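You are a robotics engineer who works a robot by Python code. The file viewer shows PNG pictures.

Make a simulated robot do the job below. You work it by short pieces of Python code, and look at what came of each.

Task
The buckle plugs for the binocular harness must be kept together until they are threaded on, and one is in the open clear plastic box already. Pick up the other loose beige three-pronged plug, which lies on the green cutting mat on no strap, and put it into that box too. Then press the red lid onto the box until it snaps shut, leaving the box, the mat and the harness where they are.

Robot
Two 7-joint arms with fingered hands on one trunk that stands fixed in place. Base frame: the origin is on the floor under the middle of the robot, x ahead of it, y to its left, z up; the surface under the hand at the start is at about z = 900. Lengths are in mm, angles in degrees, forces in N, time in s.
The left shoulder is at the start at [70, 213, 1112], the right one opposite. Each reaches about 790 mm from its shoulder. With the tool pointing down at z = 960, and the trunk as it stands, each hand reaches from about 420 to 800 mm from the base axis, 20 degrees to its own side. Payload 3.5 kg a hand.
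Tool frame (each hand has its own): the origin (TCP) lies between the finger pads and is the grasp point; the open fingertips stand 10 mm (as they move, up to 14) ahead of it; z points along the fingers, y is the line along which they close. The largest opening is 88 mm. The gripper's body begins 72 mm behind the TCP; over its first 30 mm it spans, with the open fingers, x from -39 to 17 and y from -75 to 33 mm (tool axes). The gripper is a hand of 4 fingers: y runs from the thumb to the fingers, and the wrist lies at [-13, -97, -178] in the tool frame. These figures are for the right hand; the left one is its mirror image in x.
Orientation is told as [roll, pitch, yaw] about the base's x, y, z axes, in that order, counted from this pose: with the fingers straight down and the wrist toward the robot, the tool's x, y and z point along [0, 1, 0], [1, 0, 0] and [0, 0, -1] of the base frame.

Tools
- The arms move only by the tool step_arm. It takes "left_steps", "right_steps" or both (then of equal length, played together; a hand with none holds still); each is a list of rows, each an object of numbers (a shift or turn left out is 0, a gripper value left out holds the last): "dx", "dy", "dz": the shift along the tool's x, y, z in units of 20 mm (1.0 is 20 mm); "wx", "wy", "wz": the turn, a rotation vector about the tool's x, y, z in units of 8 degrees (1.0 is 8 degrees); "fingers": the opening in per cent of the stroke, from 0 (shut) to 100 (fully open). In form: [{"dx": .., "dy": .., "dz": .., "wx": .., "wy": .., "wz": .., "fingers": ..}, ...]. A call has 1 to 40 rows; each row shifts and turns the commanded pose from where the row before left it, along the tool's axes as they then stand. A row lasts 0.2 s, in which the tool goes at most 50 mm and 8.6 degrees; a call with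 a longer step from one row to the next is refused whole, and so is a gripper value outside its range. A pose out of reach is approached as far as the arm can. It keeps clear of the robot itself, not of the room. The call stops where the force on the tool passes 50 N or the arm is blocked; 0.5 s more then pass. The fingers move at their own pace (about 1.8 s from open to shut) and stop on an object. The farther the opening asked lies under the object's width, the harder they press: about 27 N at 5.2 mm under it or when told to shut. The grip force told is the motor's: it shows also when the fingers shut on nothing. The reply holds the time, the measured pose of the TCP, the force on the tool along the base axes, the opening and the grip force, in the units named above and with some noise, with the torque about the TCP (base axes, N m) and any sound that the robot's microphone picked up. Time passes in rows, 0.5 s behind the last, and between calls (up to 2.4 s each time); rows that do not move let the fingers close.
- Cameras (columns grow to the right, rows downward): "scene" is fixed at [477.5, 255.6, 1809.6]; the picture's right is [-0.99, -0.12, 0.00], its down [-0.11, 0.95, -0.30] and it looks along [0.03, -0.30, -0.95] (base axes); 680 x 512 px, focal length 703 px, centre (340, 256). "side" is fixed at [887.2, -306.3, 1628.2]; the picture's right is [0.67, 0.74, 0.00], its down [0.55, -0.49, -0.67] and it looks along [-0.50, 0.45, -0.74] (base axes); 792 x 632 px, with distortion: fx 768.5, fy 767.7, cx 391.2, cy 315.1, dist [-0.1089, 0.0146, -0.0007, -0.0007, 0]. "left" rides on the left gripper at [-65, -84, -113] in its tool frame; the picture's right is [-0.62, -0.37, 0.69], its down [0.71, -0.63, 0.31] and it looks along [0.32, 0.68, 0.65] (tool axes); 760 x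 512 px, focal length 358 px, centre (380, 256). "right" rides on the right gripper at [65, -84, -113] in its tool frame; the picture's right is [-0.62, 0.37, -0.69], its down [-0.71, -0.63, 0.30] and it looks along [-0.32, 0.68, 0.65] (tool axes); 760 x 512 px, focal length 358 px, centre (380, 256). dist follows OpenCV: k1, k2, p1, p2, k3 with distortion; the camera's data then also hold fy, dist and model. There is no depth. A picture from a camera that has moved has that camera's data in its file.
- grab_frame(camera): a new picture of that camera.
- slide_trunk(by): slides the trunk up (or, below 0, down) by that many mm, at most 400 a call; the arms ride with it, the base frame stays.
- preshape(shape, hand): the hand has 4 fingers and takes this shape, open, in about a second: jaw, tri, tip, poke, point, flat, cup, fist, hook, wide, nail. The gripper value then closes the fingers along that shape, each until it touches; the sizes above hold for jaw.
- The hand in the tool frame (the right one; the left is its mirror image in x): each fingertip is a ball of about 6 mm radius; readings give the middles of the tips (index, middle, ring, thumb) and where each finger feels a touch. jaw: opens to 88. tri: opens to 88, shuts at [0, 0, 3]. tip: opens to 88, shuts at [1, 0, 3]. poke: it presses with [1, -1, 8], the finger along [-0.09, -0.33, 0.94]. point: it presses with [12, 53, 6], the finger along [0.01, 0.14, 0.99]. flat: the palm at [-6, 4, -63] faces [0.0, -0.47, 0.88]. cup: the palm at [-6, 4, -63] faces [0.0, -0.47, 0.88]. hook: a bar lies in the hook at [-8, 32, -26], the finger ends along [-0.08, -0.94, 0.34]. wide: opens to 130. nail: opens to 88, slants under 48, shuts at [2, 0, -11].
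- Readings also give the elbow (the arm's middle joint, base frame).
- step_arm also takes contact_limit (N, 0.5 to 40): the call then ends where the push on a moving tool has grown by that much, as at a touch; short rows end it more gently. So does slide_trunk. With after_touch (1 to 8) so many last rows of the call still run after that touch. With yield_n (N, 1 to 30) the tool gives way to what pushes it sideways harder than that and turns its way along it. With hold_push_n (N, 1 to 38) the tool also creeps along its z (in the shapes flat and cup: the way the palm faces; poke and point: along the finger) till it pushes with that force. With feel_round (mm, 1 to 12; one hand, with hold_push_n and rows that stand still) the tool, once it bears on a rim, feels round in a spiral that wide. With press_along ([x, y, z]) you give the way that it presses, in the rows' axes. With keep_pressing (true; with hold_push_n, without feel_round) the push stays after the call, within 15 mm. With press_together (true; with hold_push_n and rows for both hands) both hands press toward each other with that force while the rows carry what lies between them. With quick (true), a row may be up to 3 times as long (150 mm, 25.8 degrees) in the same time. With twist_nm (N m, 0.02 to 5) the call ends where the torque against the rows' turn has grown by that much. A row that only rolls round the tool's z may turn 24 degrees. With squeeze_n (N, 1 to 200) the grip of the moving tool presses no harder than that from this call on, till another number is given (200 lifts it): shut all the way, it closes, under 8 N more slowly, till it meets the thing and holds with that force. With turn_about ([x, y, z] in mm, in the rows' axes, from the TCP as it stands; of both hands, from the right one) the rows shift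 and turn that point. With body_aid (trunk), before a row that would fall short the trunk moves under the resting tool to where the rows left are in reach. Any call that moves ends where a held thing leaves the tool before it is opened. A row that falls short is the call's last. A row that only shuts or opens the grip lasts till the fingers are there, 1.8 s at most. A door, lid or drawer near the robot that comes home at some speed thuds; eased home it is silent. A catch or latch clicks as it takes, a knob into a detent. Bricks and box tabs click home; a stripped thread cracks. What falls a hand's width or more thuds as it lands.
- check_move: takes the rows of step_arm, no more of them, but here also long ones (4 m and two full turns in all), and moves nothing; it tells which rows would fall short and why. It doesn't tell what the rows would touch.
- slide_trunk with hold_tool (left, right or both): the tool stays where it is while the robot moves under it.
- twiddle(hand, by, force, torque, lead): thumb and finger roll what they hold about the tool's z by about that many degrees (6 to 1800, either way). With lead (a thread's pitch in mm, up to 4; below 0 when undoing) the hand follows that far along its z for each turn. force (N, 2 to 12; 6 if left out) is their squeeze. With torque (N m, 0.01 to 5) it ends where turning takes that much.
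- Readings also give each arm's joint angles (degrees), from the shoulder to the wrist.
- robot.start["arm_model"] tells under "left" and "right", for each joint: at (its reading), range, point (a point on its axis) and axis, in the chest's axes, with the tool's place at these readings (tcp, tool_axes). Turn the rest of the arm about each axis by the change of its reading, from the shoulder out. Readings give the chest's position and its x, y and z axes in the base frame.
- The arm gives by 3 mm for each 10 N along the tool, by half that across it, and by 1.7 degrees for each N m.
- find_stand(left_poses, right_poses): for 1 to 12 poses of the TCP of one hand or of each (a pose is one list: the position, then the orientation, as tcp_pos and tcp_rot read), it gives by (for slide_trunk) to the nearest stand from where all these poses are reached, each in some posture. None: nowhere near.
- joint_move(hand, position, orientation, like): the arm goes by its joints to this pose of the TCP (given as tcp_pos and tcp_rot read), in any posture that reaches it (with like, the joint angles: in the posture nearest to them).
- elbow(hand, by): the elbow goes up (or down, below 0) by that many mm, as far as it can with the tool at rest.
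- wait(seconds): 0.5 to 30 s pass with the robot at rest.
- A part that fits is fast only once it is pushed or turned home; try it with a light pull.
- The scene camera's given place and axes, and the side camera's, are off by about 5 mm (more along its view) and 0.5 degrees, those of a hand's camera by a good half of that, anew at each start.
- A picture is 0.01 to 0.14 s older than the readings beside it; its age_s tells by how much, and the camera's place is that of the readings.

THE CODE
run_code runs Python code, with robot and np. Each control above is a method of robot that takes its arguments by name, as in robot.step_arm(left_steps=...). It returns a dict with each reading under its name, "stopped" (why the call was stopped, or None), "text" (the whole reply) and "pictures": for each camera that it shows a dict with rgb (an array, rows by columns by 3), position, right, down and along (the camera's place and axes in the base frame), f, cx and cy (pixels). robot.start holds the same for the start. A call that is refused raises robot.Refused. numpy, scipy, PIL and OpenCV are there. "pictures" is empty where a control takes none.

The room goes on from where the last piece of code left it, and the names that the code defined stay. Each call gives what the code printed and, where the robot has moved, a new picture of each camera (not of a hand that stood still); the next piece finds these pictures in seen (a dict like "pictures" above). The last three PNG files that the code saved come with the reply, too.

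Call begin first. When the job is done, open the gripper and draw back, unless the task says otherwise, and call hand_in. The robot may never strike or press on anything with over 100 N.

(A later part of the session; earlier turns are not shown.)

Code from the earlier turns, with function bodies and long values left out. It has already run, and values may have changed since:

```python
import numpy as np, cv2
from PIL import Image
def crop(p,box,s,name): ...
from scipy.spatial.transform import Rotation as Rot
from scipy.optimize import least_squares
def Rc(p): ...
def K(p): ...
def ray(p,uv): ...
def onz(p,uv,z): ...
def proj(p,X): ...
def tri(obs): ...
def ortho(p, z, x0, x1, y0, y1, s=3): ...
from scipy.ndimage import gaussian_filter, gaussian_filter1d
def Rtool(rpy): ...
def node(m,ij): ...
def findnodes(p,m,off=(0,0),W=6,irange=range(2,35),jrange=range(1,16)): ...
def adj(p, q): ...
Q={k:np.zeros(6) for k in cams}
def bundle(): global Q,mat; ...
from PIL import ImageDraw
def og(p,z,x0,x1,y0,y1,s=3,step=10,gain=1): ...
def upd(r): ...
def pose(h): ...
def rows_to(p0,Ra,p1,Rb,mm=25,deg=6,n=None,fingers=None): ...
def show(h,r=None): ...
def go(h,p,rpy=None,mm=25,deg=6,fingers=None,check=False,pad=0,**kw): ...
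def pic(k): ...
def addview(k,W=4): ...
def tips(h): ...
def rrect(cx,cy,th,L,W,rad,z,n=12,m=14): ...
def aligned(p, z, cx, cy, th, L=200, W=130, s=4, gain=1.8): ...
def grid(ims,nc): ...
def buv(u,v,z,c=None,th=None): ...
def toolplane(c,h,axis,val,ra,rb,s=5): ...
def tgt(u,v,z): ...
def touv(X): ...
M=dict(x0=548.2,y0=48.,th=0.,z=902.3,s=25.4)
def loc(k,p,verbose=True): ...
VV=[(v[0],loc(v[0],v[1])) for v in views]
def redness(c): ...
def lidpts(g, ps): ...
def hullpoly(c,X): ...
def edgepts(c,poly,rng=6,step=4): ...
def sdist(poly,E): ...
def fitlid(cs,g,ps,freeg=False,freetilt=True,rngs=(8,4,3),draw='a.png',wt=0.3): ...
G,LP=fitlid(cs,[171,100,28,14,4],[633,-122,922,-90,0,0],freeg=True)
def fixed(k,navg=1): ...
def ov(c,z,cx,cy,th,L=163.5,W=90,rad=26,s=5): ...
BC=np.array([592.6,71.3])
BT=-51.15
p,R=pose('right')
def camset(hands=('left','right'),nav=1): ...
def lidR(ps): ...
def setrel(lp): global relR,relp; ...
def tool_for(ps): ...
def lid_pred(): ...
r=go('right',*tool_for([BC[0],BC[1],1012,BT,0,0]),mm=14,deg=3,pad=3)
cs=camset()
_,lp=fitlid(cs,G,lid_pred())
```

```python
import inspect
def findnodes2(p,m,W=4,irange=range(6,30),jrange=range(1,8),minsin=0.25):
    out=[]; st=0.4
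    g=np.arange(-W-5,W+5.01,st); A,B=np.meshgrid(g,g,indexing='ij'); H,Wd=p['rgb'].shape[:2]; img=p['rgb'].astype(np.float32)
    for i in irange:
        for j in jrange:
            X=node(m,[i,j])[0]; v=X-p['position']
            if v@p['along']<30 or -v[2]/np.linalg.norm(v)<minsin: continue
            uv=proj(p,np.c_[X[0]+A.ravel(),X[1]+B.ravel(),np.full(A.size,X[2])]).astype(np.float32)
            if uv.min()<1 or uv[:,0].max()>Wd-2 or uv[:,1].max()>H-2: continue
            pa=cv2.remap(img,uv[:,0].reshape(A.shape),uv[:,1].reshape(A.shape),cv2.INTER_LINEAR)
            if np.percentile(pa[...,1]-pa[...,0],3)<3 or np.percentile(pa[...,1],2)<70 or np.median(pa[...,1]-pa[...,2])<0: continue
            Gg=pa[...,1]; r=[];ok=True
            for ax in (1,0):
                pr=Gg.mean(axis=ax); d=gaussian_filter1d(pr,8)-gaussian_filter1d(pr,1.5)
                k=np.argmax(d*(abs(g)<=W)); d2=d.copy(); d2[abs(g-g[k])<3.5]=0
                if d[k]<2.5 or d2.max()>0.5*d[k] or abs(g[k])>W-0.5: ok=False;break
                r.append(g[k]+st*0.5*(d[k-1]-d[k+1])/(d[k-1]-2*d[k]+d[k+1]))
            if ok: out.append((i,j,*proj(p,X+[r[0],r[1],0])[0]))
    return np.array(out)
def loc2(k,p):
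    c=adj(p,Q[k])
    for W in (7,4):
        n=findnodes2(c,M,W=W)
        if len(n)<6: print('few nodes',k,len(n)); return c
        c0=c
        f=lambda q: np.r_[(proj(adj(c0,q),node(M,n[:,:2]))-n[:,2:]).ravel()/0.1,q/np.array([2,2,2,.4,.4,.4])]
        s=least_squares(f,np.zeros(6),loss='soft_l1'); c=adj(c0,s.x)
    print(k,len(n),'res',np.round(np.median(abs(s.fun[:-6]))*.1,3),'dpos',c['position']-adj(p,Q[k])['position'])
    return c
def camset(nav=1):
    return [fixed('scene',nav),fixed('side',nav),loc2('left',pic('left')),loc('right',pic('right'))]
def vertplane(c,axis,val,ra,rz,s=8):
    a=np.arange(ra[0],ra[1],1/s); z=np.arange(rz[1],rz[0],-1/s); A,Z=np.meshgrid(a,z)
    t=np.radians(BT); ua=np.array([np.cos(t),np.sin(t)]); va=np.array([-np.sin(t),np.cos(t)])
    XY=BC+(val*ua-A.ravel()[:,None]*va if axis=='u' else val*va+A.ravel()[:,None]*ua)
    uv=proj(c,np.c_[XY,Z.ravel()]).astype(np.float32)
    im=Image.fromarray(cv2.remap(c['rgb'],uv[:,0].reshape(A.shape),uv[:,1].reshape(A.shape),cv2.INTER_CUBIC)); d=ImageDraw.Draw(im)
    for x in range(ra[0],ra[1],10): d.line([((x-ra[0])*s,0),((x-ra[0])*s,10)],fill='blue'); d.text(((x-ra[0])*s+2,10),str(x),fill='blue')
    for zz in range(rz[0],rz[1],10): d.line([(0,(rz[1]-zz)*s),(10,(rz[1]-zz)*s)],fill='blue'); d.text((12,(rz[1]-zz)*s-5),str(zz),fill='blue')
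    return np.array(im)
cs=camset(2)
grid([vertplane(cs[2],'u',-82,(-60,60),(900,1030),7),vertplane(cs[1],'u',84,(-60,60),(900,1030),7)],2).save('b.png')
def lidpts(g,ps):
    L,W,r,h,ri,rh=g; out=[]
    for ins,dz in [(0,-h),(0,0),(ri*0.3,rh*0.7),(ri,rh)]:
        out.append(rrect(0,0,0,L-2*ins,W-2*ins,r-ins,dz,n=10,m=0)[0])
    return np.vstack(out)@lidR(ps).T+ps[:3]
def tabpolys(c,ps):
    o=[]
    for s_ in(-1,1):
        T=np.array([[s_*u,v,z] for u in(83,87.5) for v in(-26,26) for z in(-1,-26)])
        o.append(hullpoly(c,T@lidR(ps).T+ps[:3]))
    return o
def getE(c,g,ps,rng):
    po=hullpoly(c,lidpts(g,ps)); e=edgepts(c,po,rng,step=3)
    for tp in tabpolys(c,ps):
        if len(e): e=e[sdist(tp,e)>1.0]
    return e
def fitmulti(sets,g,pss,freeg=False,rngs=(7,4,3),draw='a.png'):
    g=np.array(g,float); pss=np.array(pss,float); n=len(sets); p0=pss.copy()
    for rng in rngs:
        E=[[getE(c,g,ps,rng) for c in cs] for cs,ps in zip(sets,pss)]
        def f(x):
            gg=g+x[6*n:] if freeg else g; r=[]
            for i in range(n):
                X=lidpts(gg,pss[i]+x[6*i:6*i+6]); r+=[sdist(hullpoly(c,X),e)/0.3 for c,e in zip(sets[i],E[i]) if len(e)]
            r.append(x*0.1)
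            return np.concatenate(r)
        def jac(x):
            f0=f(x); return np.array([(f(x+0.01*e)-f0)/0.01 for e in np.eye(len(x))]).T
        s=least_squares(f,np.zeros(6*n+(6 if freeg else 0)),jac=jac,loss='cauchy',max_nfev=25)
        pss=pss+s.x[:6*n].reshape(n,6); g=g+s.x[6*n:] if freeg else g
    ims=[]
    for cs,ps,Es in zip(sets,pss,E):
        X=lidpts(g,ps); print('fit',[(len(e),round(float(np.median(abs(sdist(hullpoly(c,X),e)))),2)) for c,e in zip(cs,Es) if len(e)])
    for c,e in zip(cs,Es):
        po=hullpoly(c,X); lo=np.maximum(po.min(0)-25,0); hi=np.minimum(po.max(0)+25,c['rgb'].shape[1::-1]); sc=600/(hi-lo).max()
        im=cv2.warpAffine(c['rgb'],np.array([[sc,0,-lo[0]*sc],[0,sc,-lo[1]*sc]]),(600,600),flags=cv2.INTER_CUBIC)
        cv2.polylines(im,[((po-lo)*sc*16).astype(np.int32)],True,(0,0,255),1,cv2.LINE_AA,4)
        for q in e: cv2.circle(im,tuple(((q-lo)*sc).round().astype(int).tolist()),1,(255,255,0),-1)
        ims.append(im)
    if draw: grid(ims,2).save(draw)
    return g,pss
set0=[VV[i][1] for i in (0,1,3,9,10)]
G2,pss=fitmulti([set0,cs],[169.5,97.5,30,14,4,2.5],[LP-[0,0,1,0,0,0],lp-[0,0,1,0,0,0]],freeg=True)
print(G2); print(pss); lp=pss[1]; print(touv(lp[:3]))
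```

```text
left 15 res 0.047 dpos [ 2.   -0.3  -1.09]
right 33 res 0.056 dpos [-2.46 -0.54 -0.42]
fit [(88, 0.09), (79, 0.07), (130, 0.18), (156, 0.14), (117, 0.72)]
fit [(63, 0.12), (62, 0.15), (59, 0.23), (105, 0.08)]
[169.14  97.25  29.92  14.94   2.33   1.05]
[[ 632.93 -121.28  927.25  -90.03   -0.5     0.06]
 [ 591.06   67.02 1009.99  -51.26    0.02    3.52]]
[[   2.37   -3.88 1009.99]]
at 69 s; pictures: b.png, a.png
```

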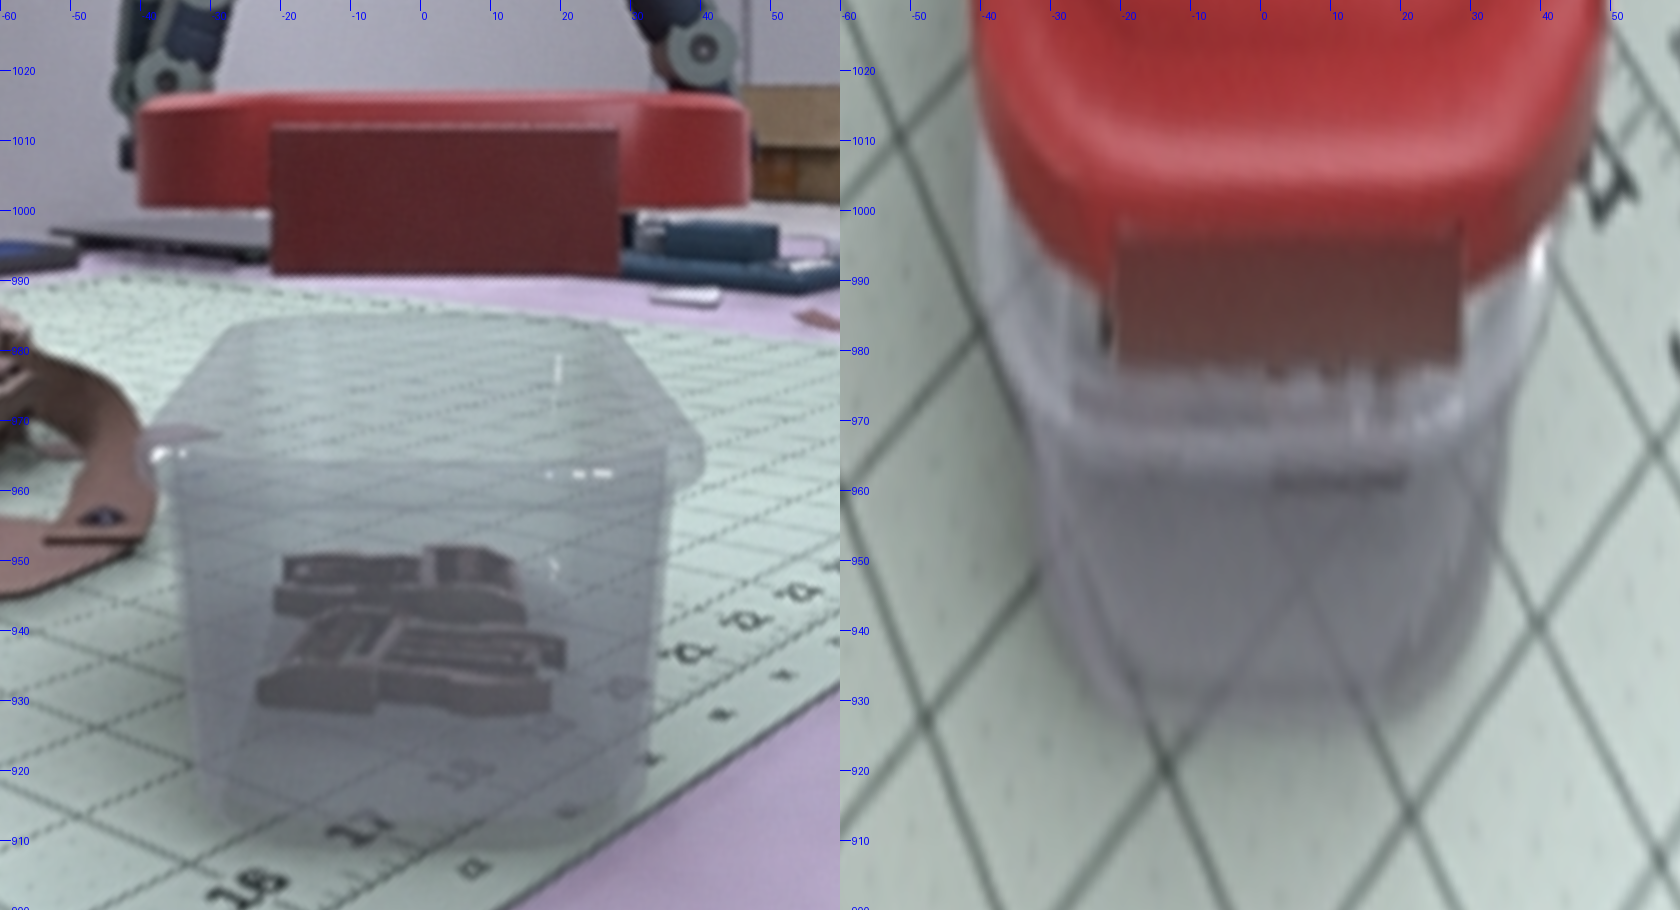

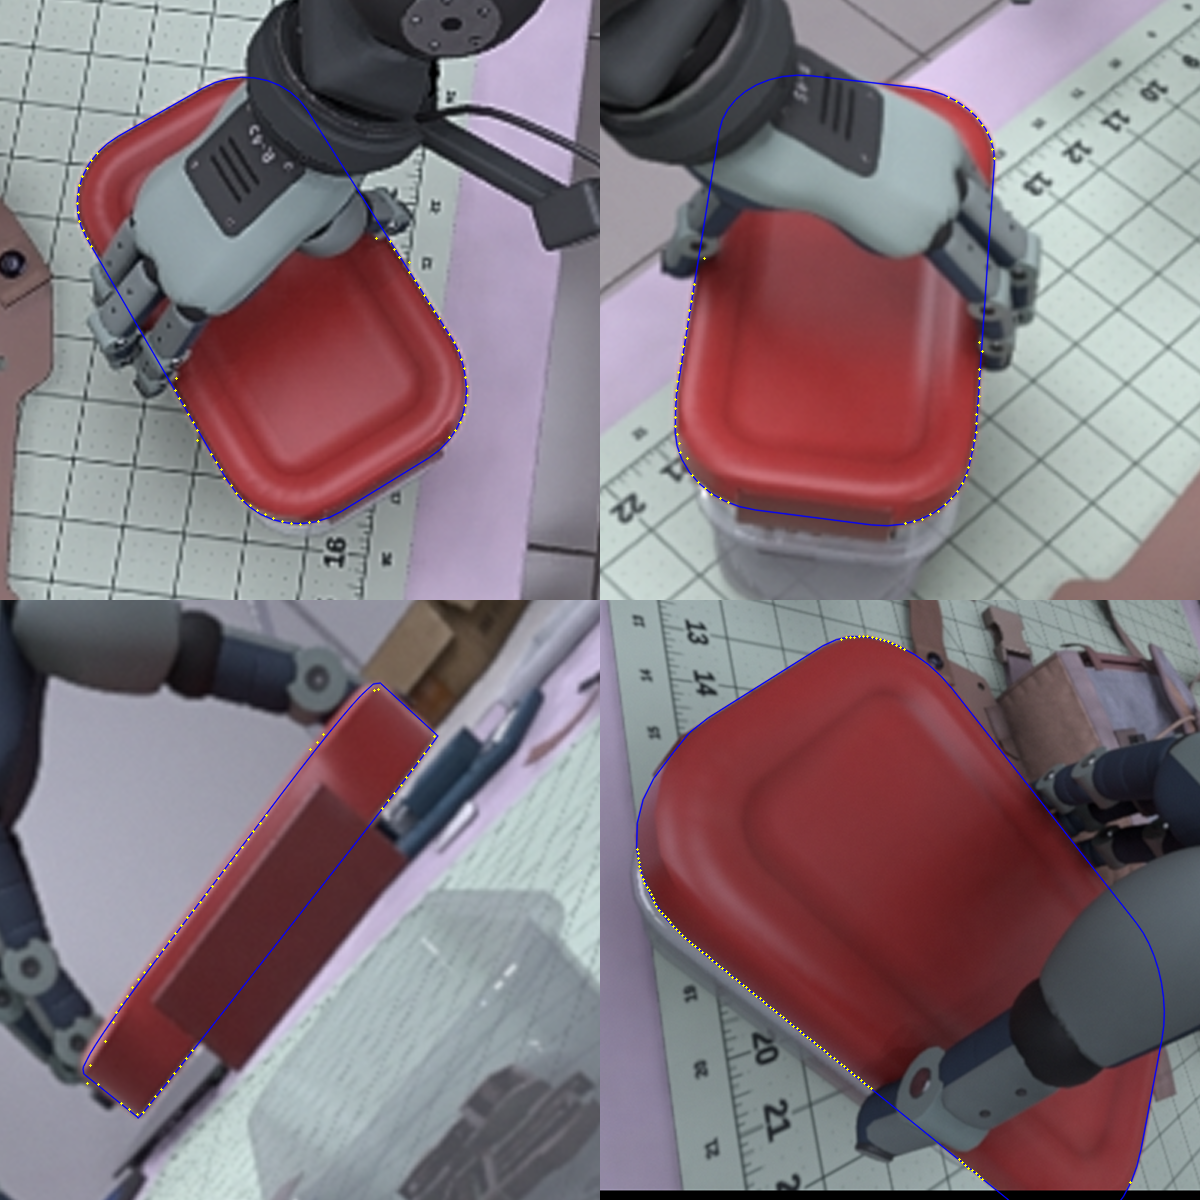

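```python
def meas(nav=1,guess=None):
    global cs,lp
    cs=camset(nav); g0=lid_pred() if guess is None else guess
    _,pss=fitmulti([cs],G2,[g0]); lp=pss[0]
    print('lid uvz',touv(lp[:3])[0],'dth',round(lp[3]-BT,2),'tilts',lp[4:],' pred',touv(g0[:3])[0],g0[3:]-[BT,0,0])
    grid([vertplane(cs[2],'u',-83,(-60,60),(925,1020),7),vertplane(cs[1],'u',84,(-60,60),(925,1020),7)],2).save('b.png')
    return lp
setrel(lp)
r=go('right',*tool_for([BC[0],BC[1],996,BT,0,0]),mm=3,deg=0.8,pad=3,contact_limit=3)
meas();
```

```text
t 70.8 stop None right [589.9, 74.5, 991.2] [-1.1, -0.2, 39.5] F [0.8, 1.2, -0.5] T [0.0, 0.02, 0.05] gap 92.8 grip 10.2
   > right_touch: [[5.5, 47.4, -5.4], [-8.8, 47.2, 1.7], [-22.7, 46.7, -1.0], [1.0, -49.7, -6.0]]
left 13 res 0.039 dpos [ 1.71 -0.92 -1.04]
right 20 res 0.045 dpos [ 0.36 -1.   -0.73]
fit [(66, 0.12), (50, 0.13), (26, 0.12), (113, 0.1)]
lid uvz [ -0.28   0.78 996.04] dth -0.13 tilts [ 0.36 -0.02]  pred [ -0.73   0.28 996.11] [-0.    0.26  0.03]
at 71 s; pictures: scene, right, side, a.png, b.png
```

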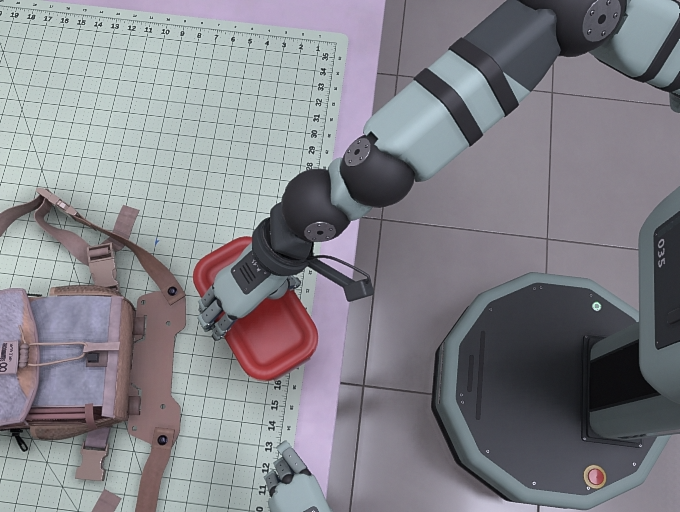

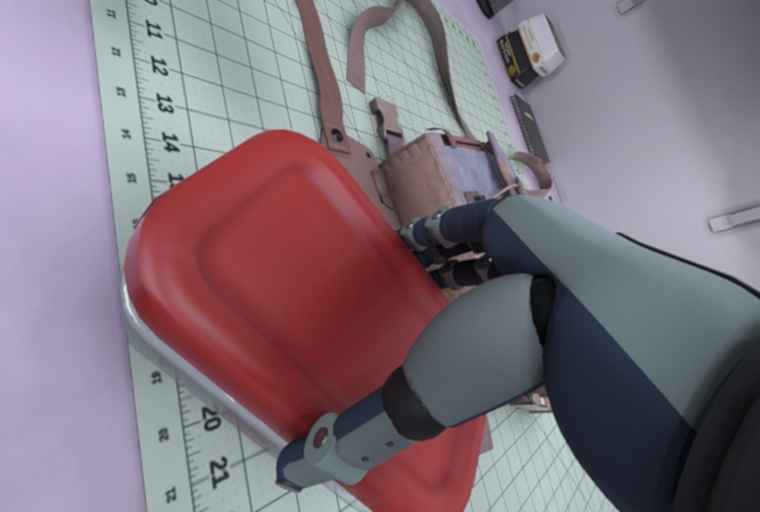

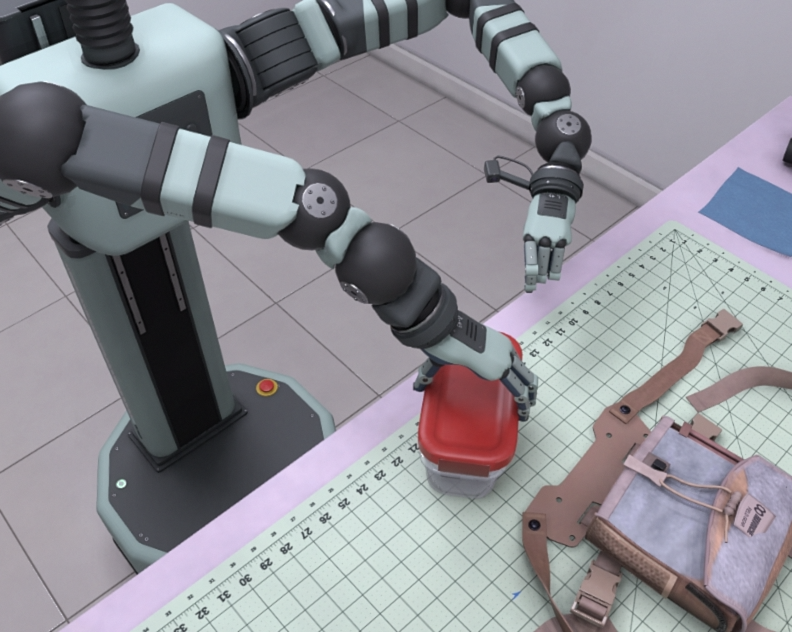

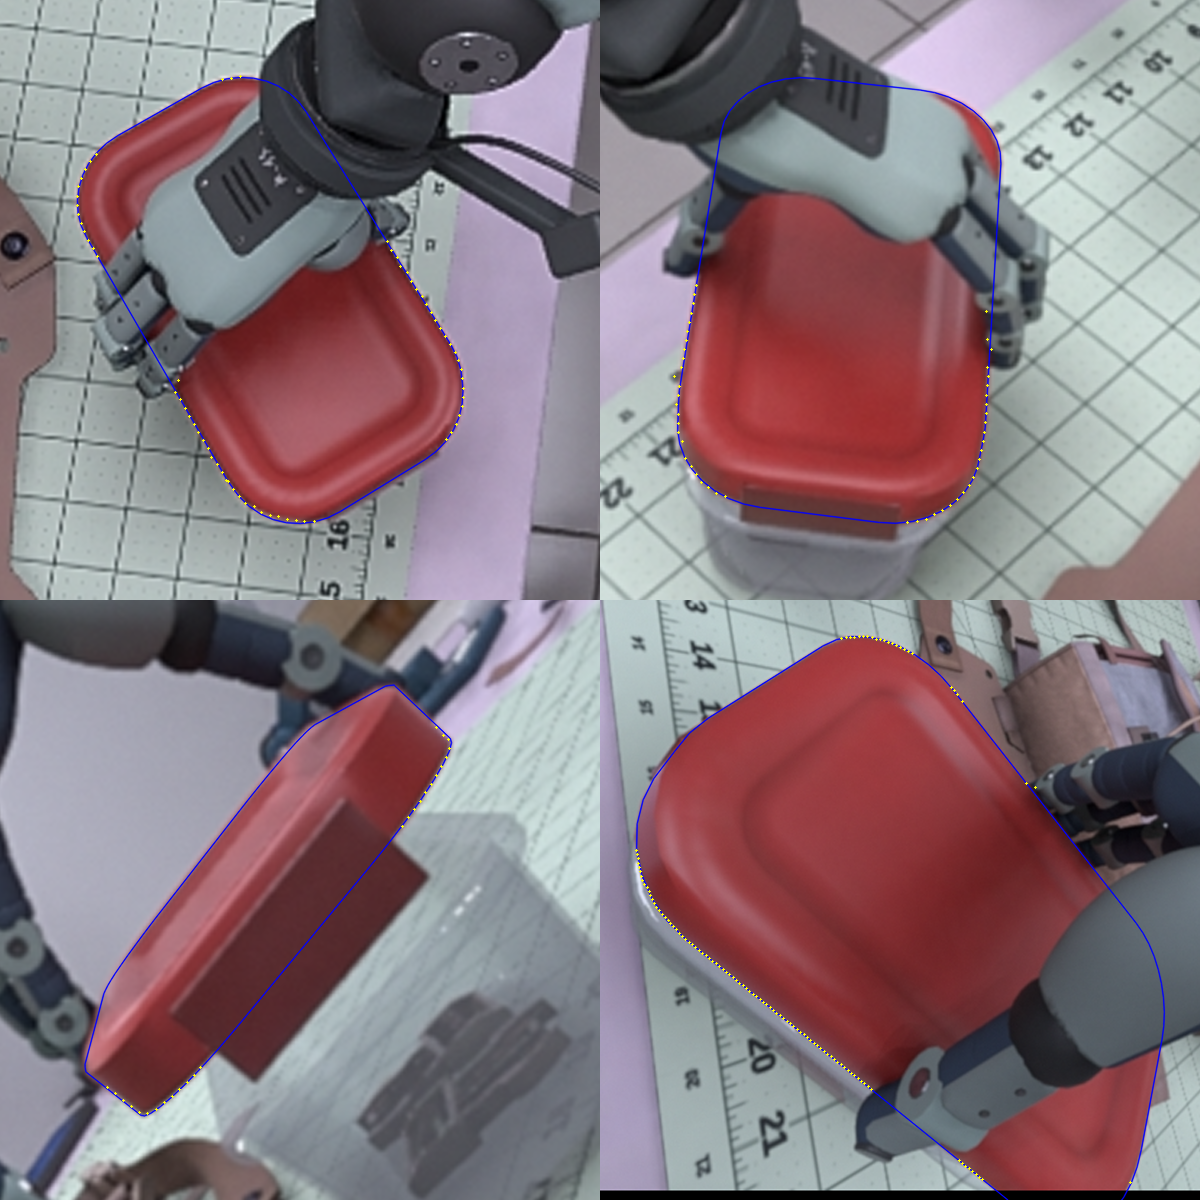

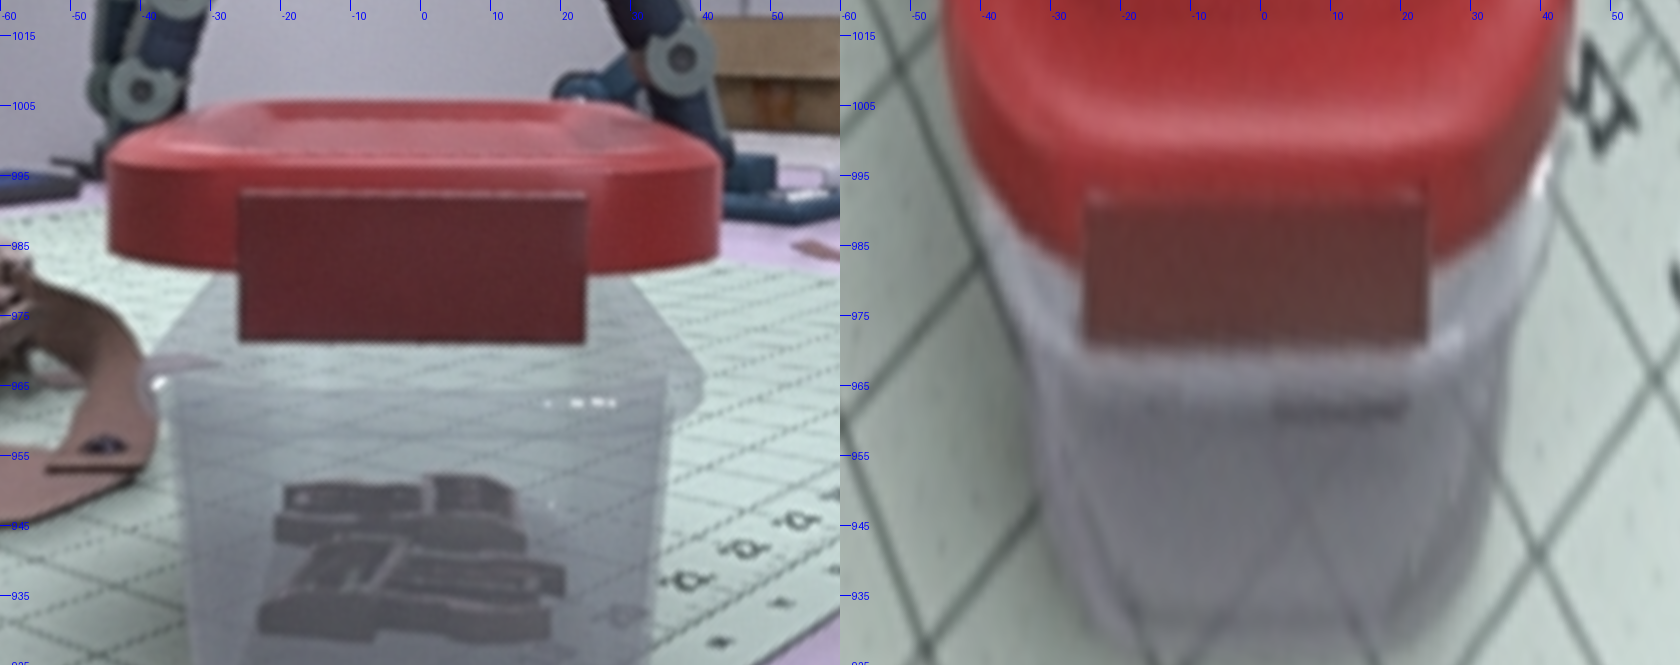

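```python
setrel(lp)
r=go('right',*tool_for([BC[0],BC[1],983,BT,0,0]),mm=1.5,deg=0.8,pad=2,contact_limit=2)
meas();
```

```text
t 73.2 stop None right [590.3, 72.9, 978.0] [-0.9, 0.3, 39.5] F [-0.6, 0.7, 0.3] T [0.0, 0.0, 0.03] gap 91.6 grip 10.3
   > right_touch: [[6.3, 46.4, -5.5], [-8.3, 47.5, 2.0], [-22.9, 47.1, -1.9], [-0.6, -50.1, -5.9]]
left 12 res 0.034 dpos [ 1.74 -0.72 -1.09]
right 17 res 0.04 dpos [-0.67 -0.38 -1.6 ]
fit [(62, 0.12), (48, 0.15), (51, 0.16), (110, 0.14)]
lid uvz [  0.48  -1.06 983.14] dth 0.04 tilts [-0.93 -2.7 ]  pred [  1.24   0.13 982.82] [-0.13 -0.14  0.17]
at 73 s; pictures: scene, right, side, a.png, b.png
```

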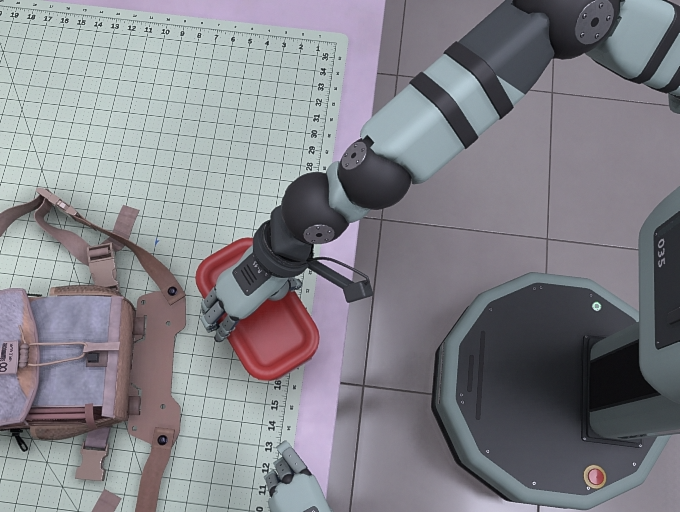

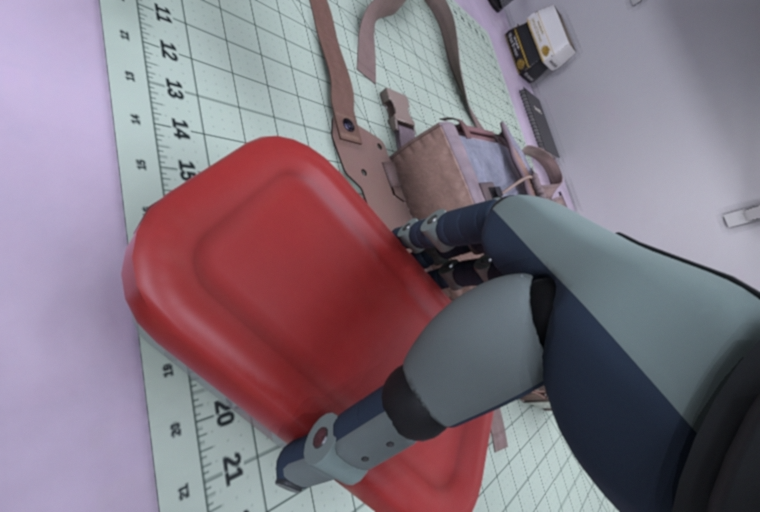

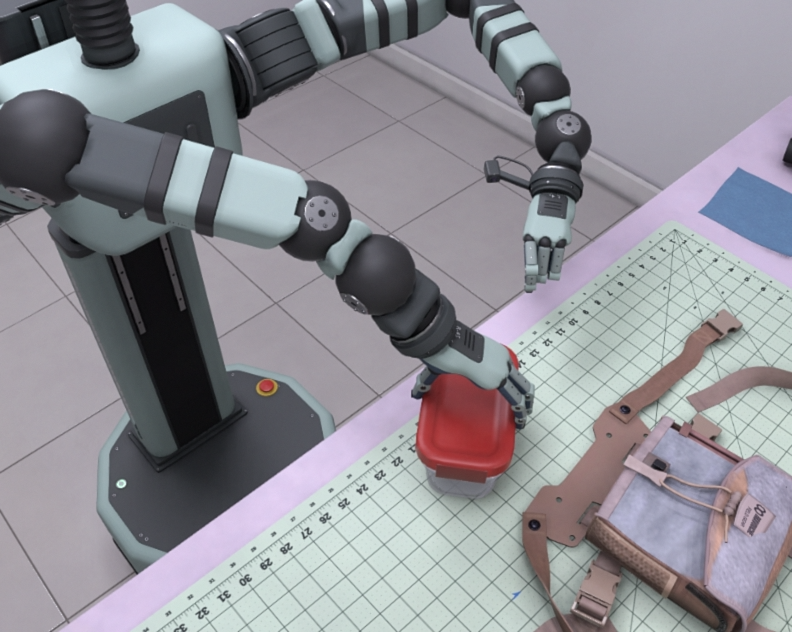

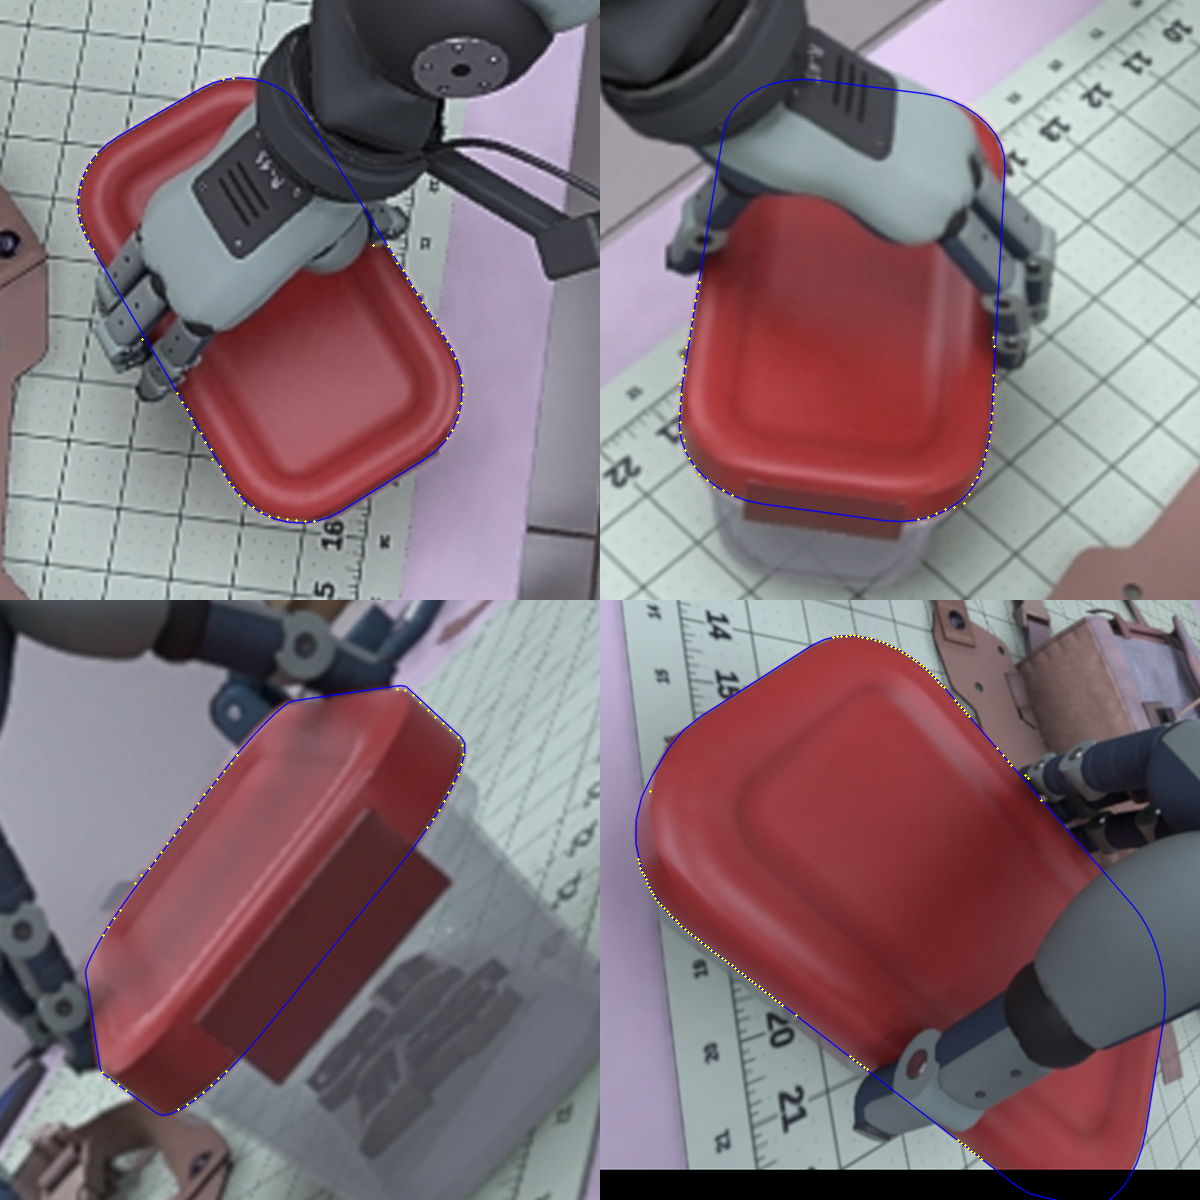

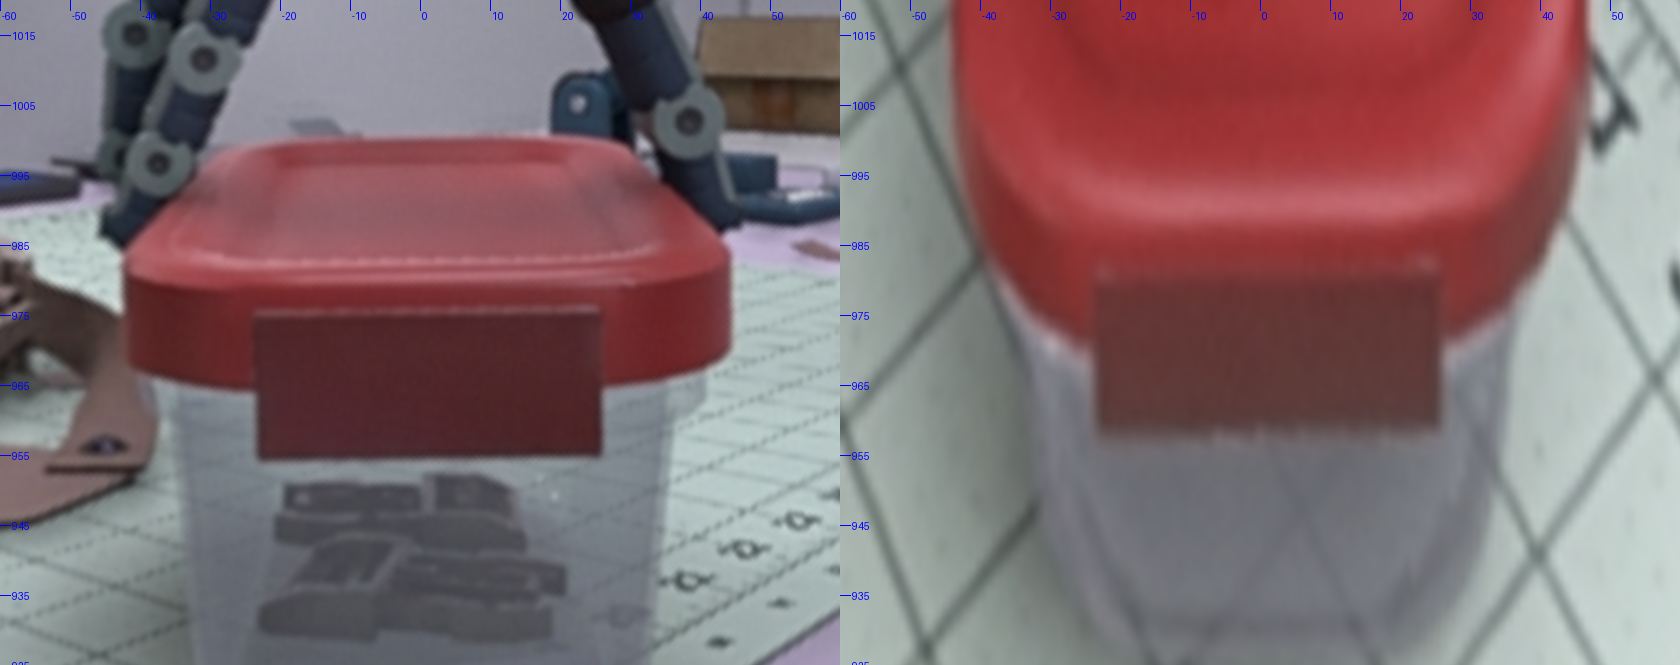

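```python
def ends(lp):
    R=lidR(lp); 
    for s_ in(-1,1): print('  end',s_,'tab bottom',touv(lp[:3]+R@[s_*85,0,-25])[0],'skirt bottom',touv(lp[:3]+R@[s_*84.5,0,-15])[0])
ends(lp)
setrel(lp); p,R=pose('right')
r=go('right',p+[0.5,0.5,-3],R,mm=1,pad=2,contact_limit=2)
meas(); ends(lp)
```

```text
end -1 tab bottom [-83.25  -1.59 954.16] skirt bottom [-83.22  -1.42 964.18]
  end 1 tab bottom [ 86.56  -1.35 962.18] skirt bottom [ 85.59  -1.19 972.15]
t 74.6 stop None right [591.2, 74.4, 975.7] [-0.9, 0.3, 39.5] F [0.4, 0.0, -0.7] T [-0.02, 0.03, 0.02] gap 91.6 grip 10.4
   > right_touch: [[6.6, 46.7, -4.4], [-8.9, 46.6, 2.0], [-22.5, 47.4, -2.2], [0.2, -50.4, -5.7]]
left 13 res 0.023 dpos [ 1.71 -0.92 -1.09]
right 15 res 0.037 dpos [-2.25 -1.26  0.23]
fit [(62, 0.1), (50, 0.21), (50, 0.22), (116, 0.14)]
lid uvz [  0.26   0.37 980.01] dth 0.15 tilts [-0.98 -2.95]  pred [ -0.12   0.58 980.84] [ 0.04 -0.93 -2.7 ]
  end -1 tab bottom [-83.34  -0.35 950.68] skirt bottom [-83.35  -0.18 960.7 ]
  end 1 tab bottom [ 86.44   0.24 959.42] skirt bottom [ 85.42   0.41 969.38]
at 75 s; pictures: scene, right, side, a.png, b.png
```

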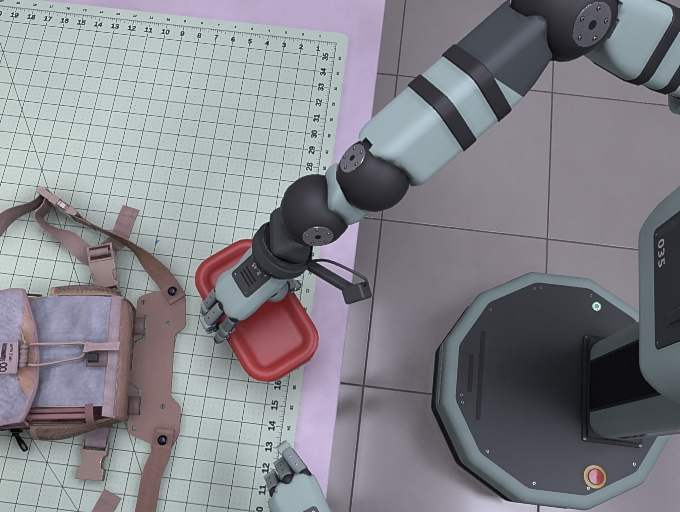

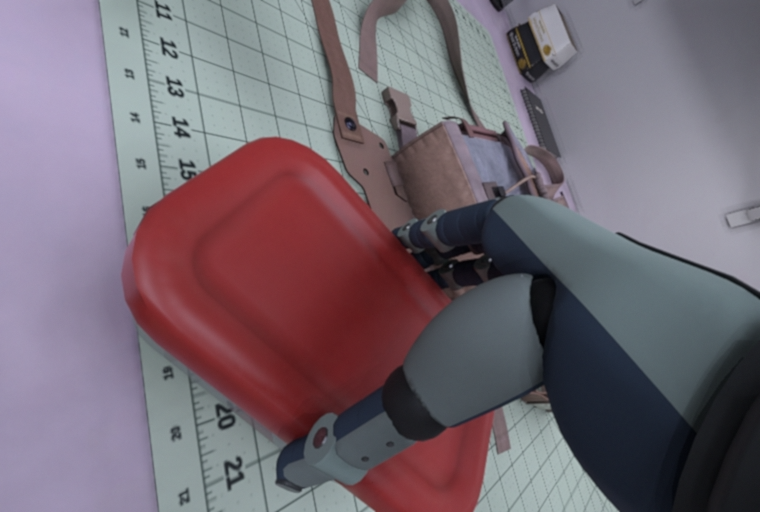

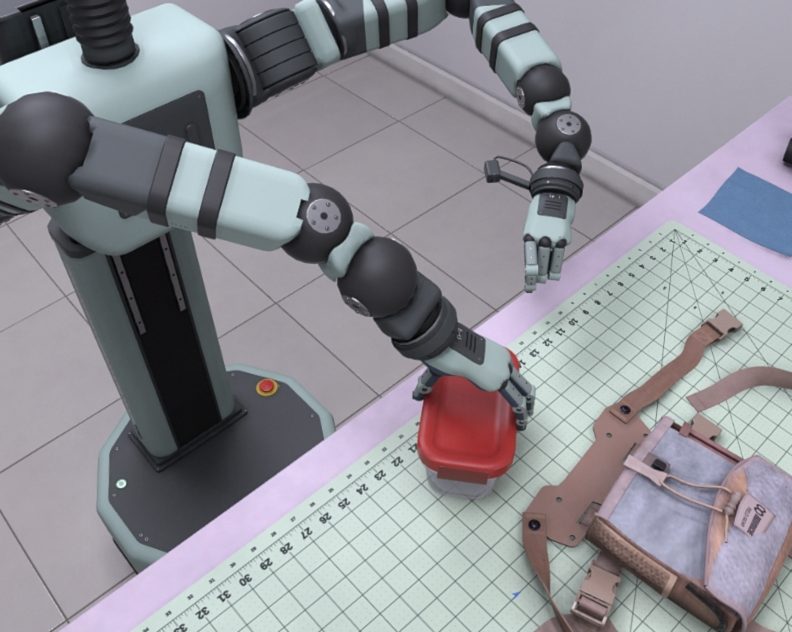

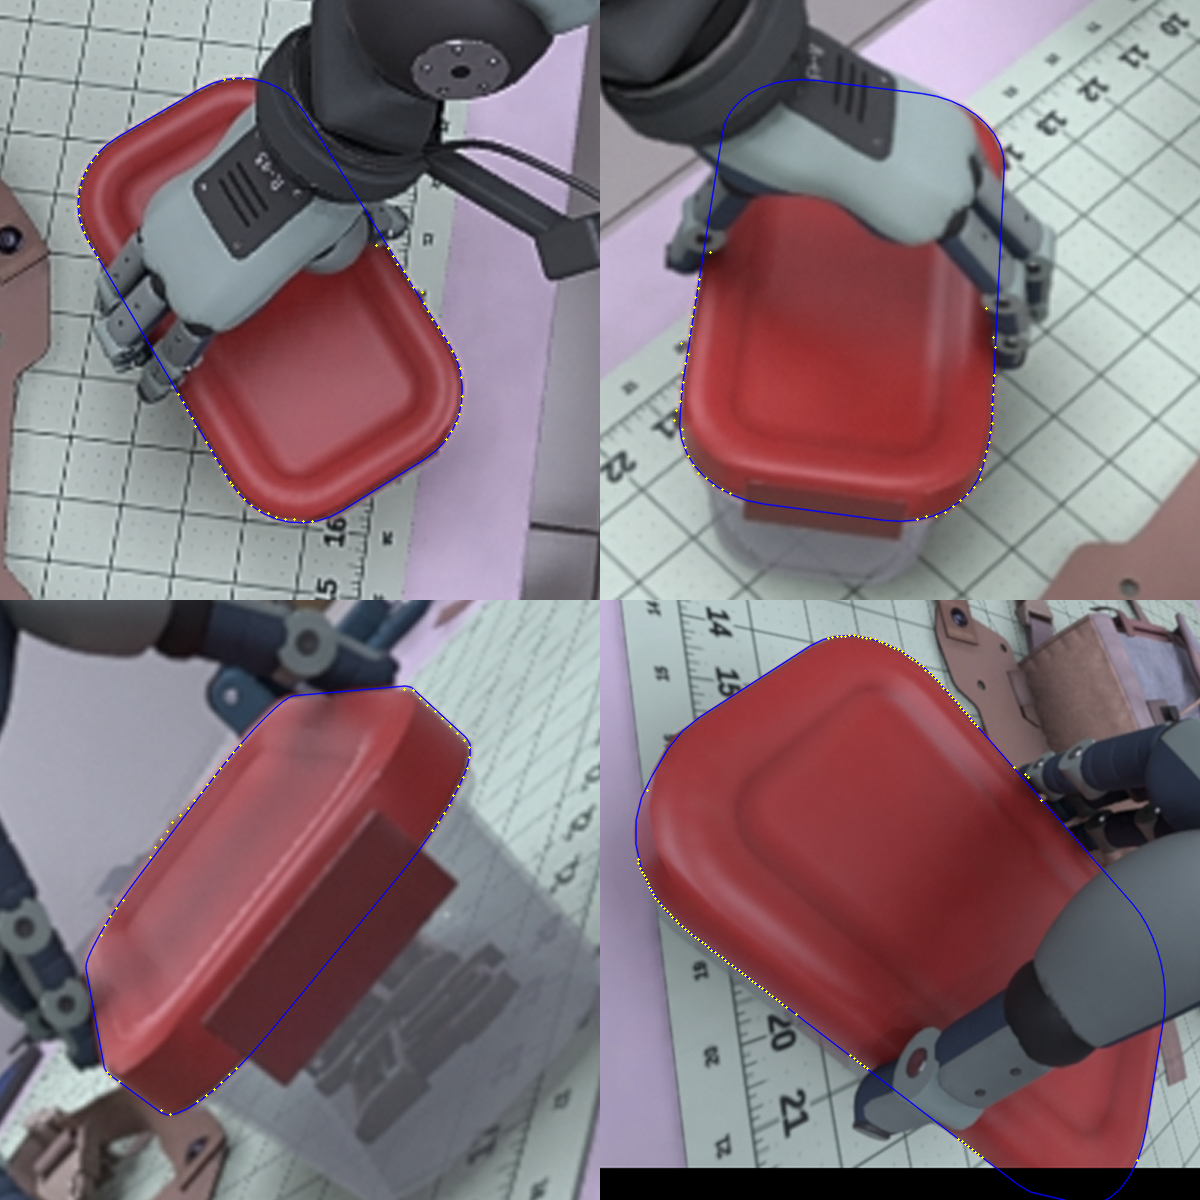

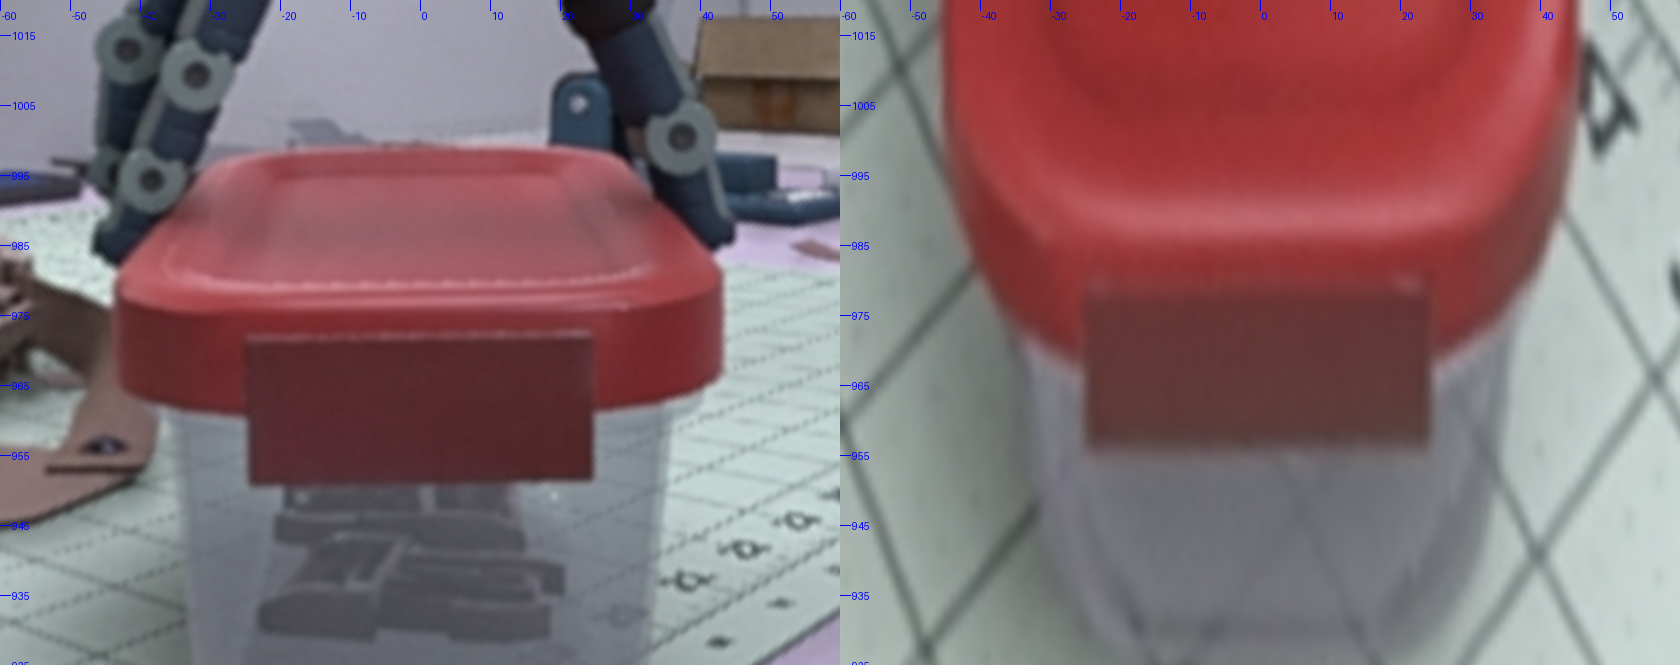

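```python
setrel(lp)
r=go('right',*tool_for([BC[0],BC[1],977,BT,0,0]),mm=1,deg=0.6,pad=2,contact_limit=2)
meas(); ends(lp)
```

```text
t 76.4 stop None right [590.5, 74.3, 972.8] [1.6, -0.9, 39.4] F [-0.3, 0.3, 0.2] T [0.0, 0.0, 0.06] gap 91.2 grip 10.3
   > right_touch: [[5.3, 46.9, -4.0], [-9.4, 47.1, 1.8], [-23.1, 47.0, -1.7], [0.2, -50.6, -6.7]]
left 13 res 0.023 dpos [ 1.72 -0.8  -1.12]
right 17 res 0.041 dpos [-1.57 -0.37 -1.06]
fit [(59, 0.14), (54, 0.19), (51, 0.14), (124, 0.12)]
lid uvz [  0.85  -0.16 976.18] dth 0.17 tilts [-0.   -2.38]  pred [  0.09  -0.33 976.94] [ 0.08  0.2  -0.44]
  end -1 tab bottom [-83.04  -0.4  947.67] skirt bottom [-82.95  -0.4  957.69]
  end 1 tab bottom [ 86.81   0.09 954.74] skirt bottom [ 85.9    0.09 964.71]
at 76 s; pictures: scene, right, side, a.png, b.png
```

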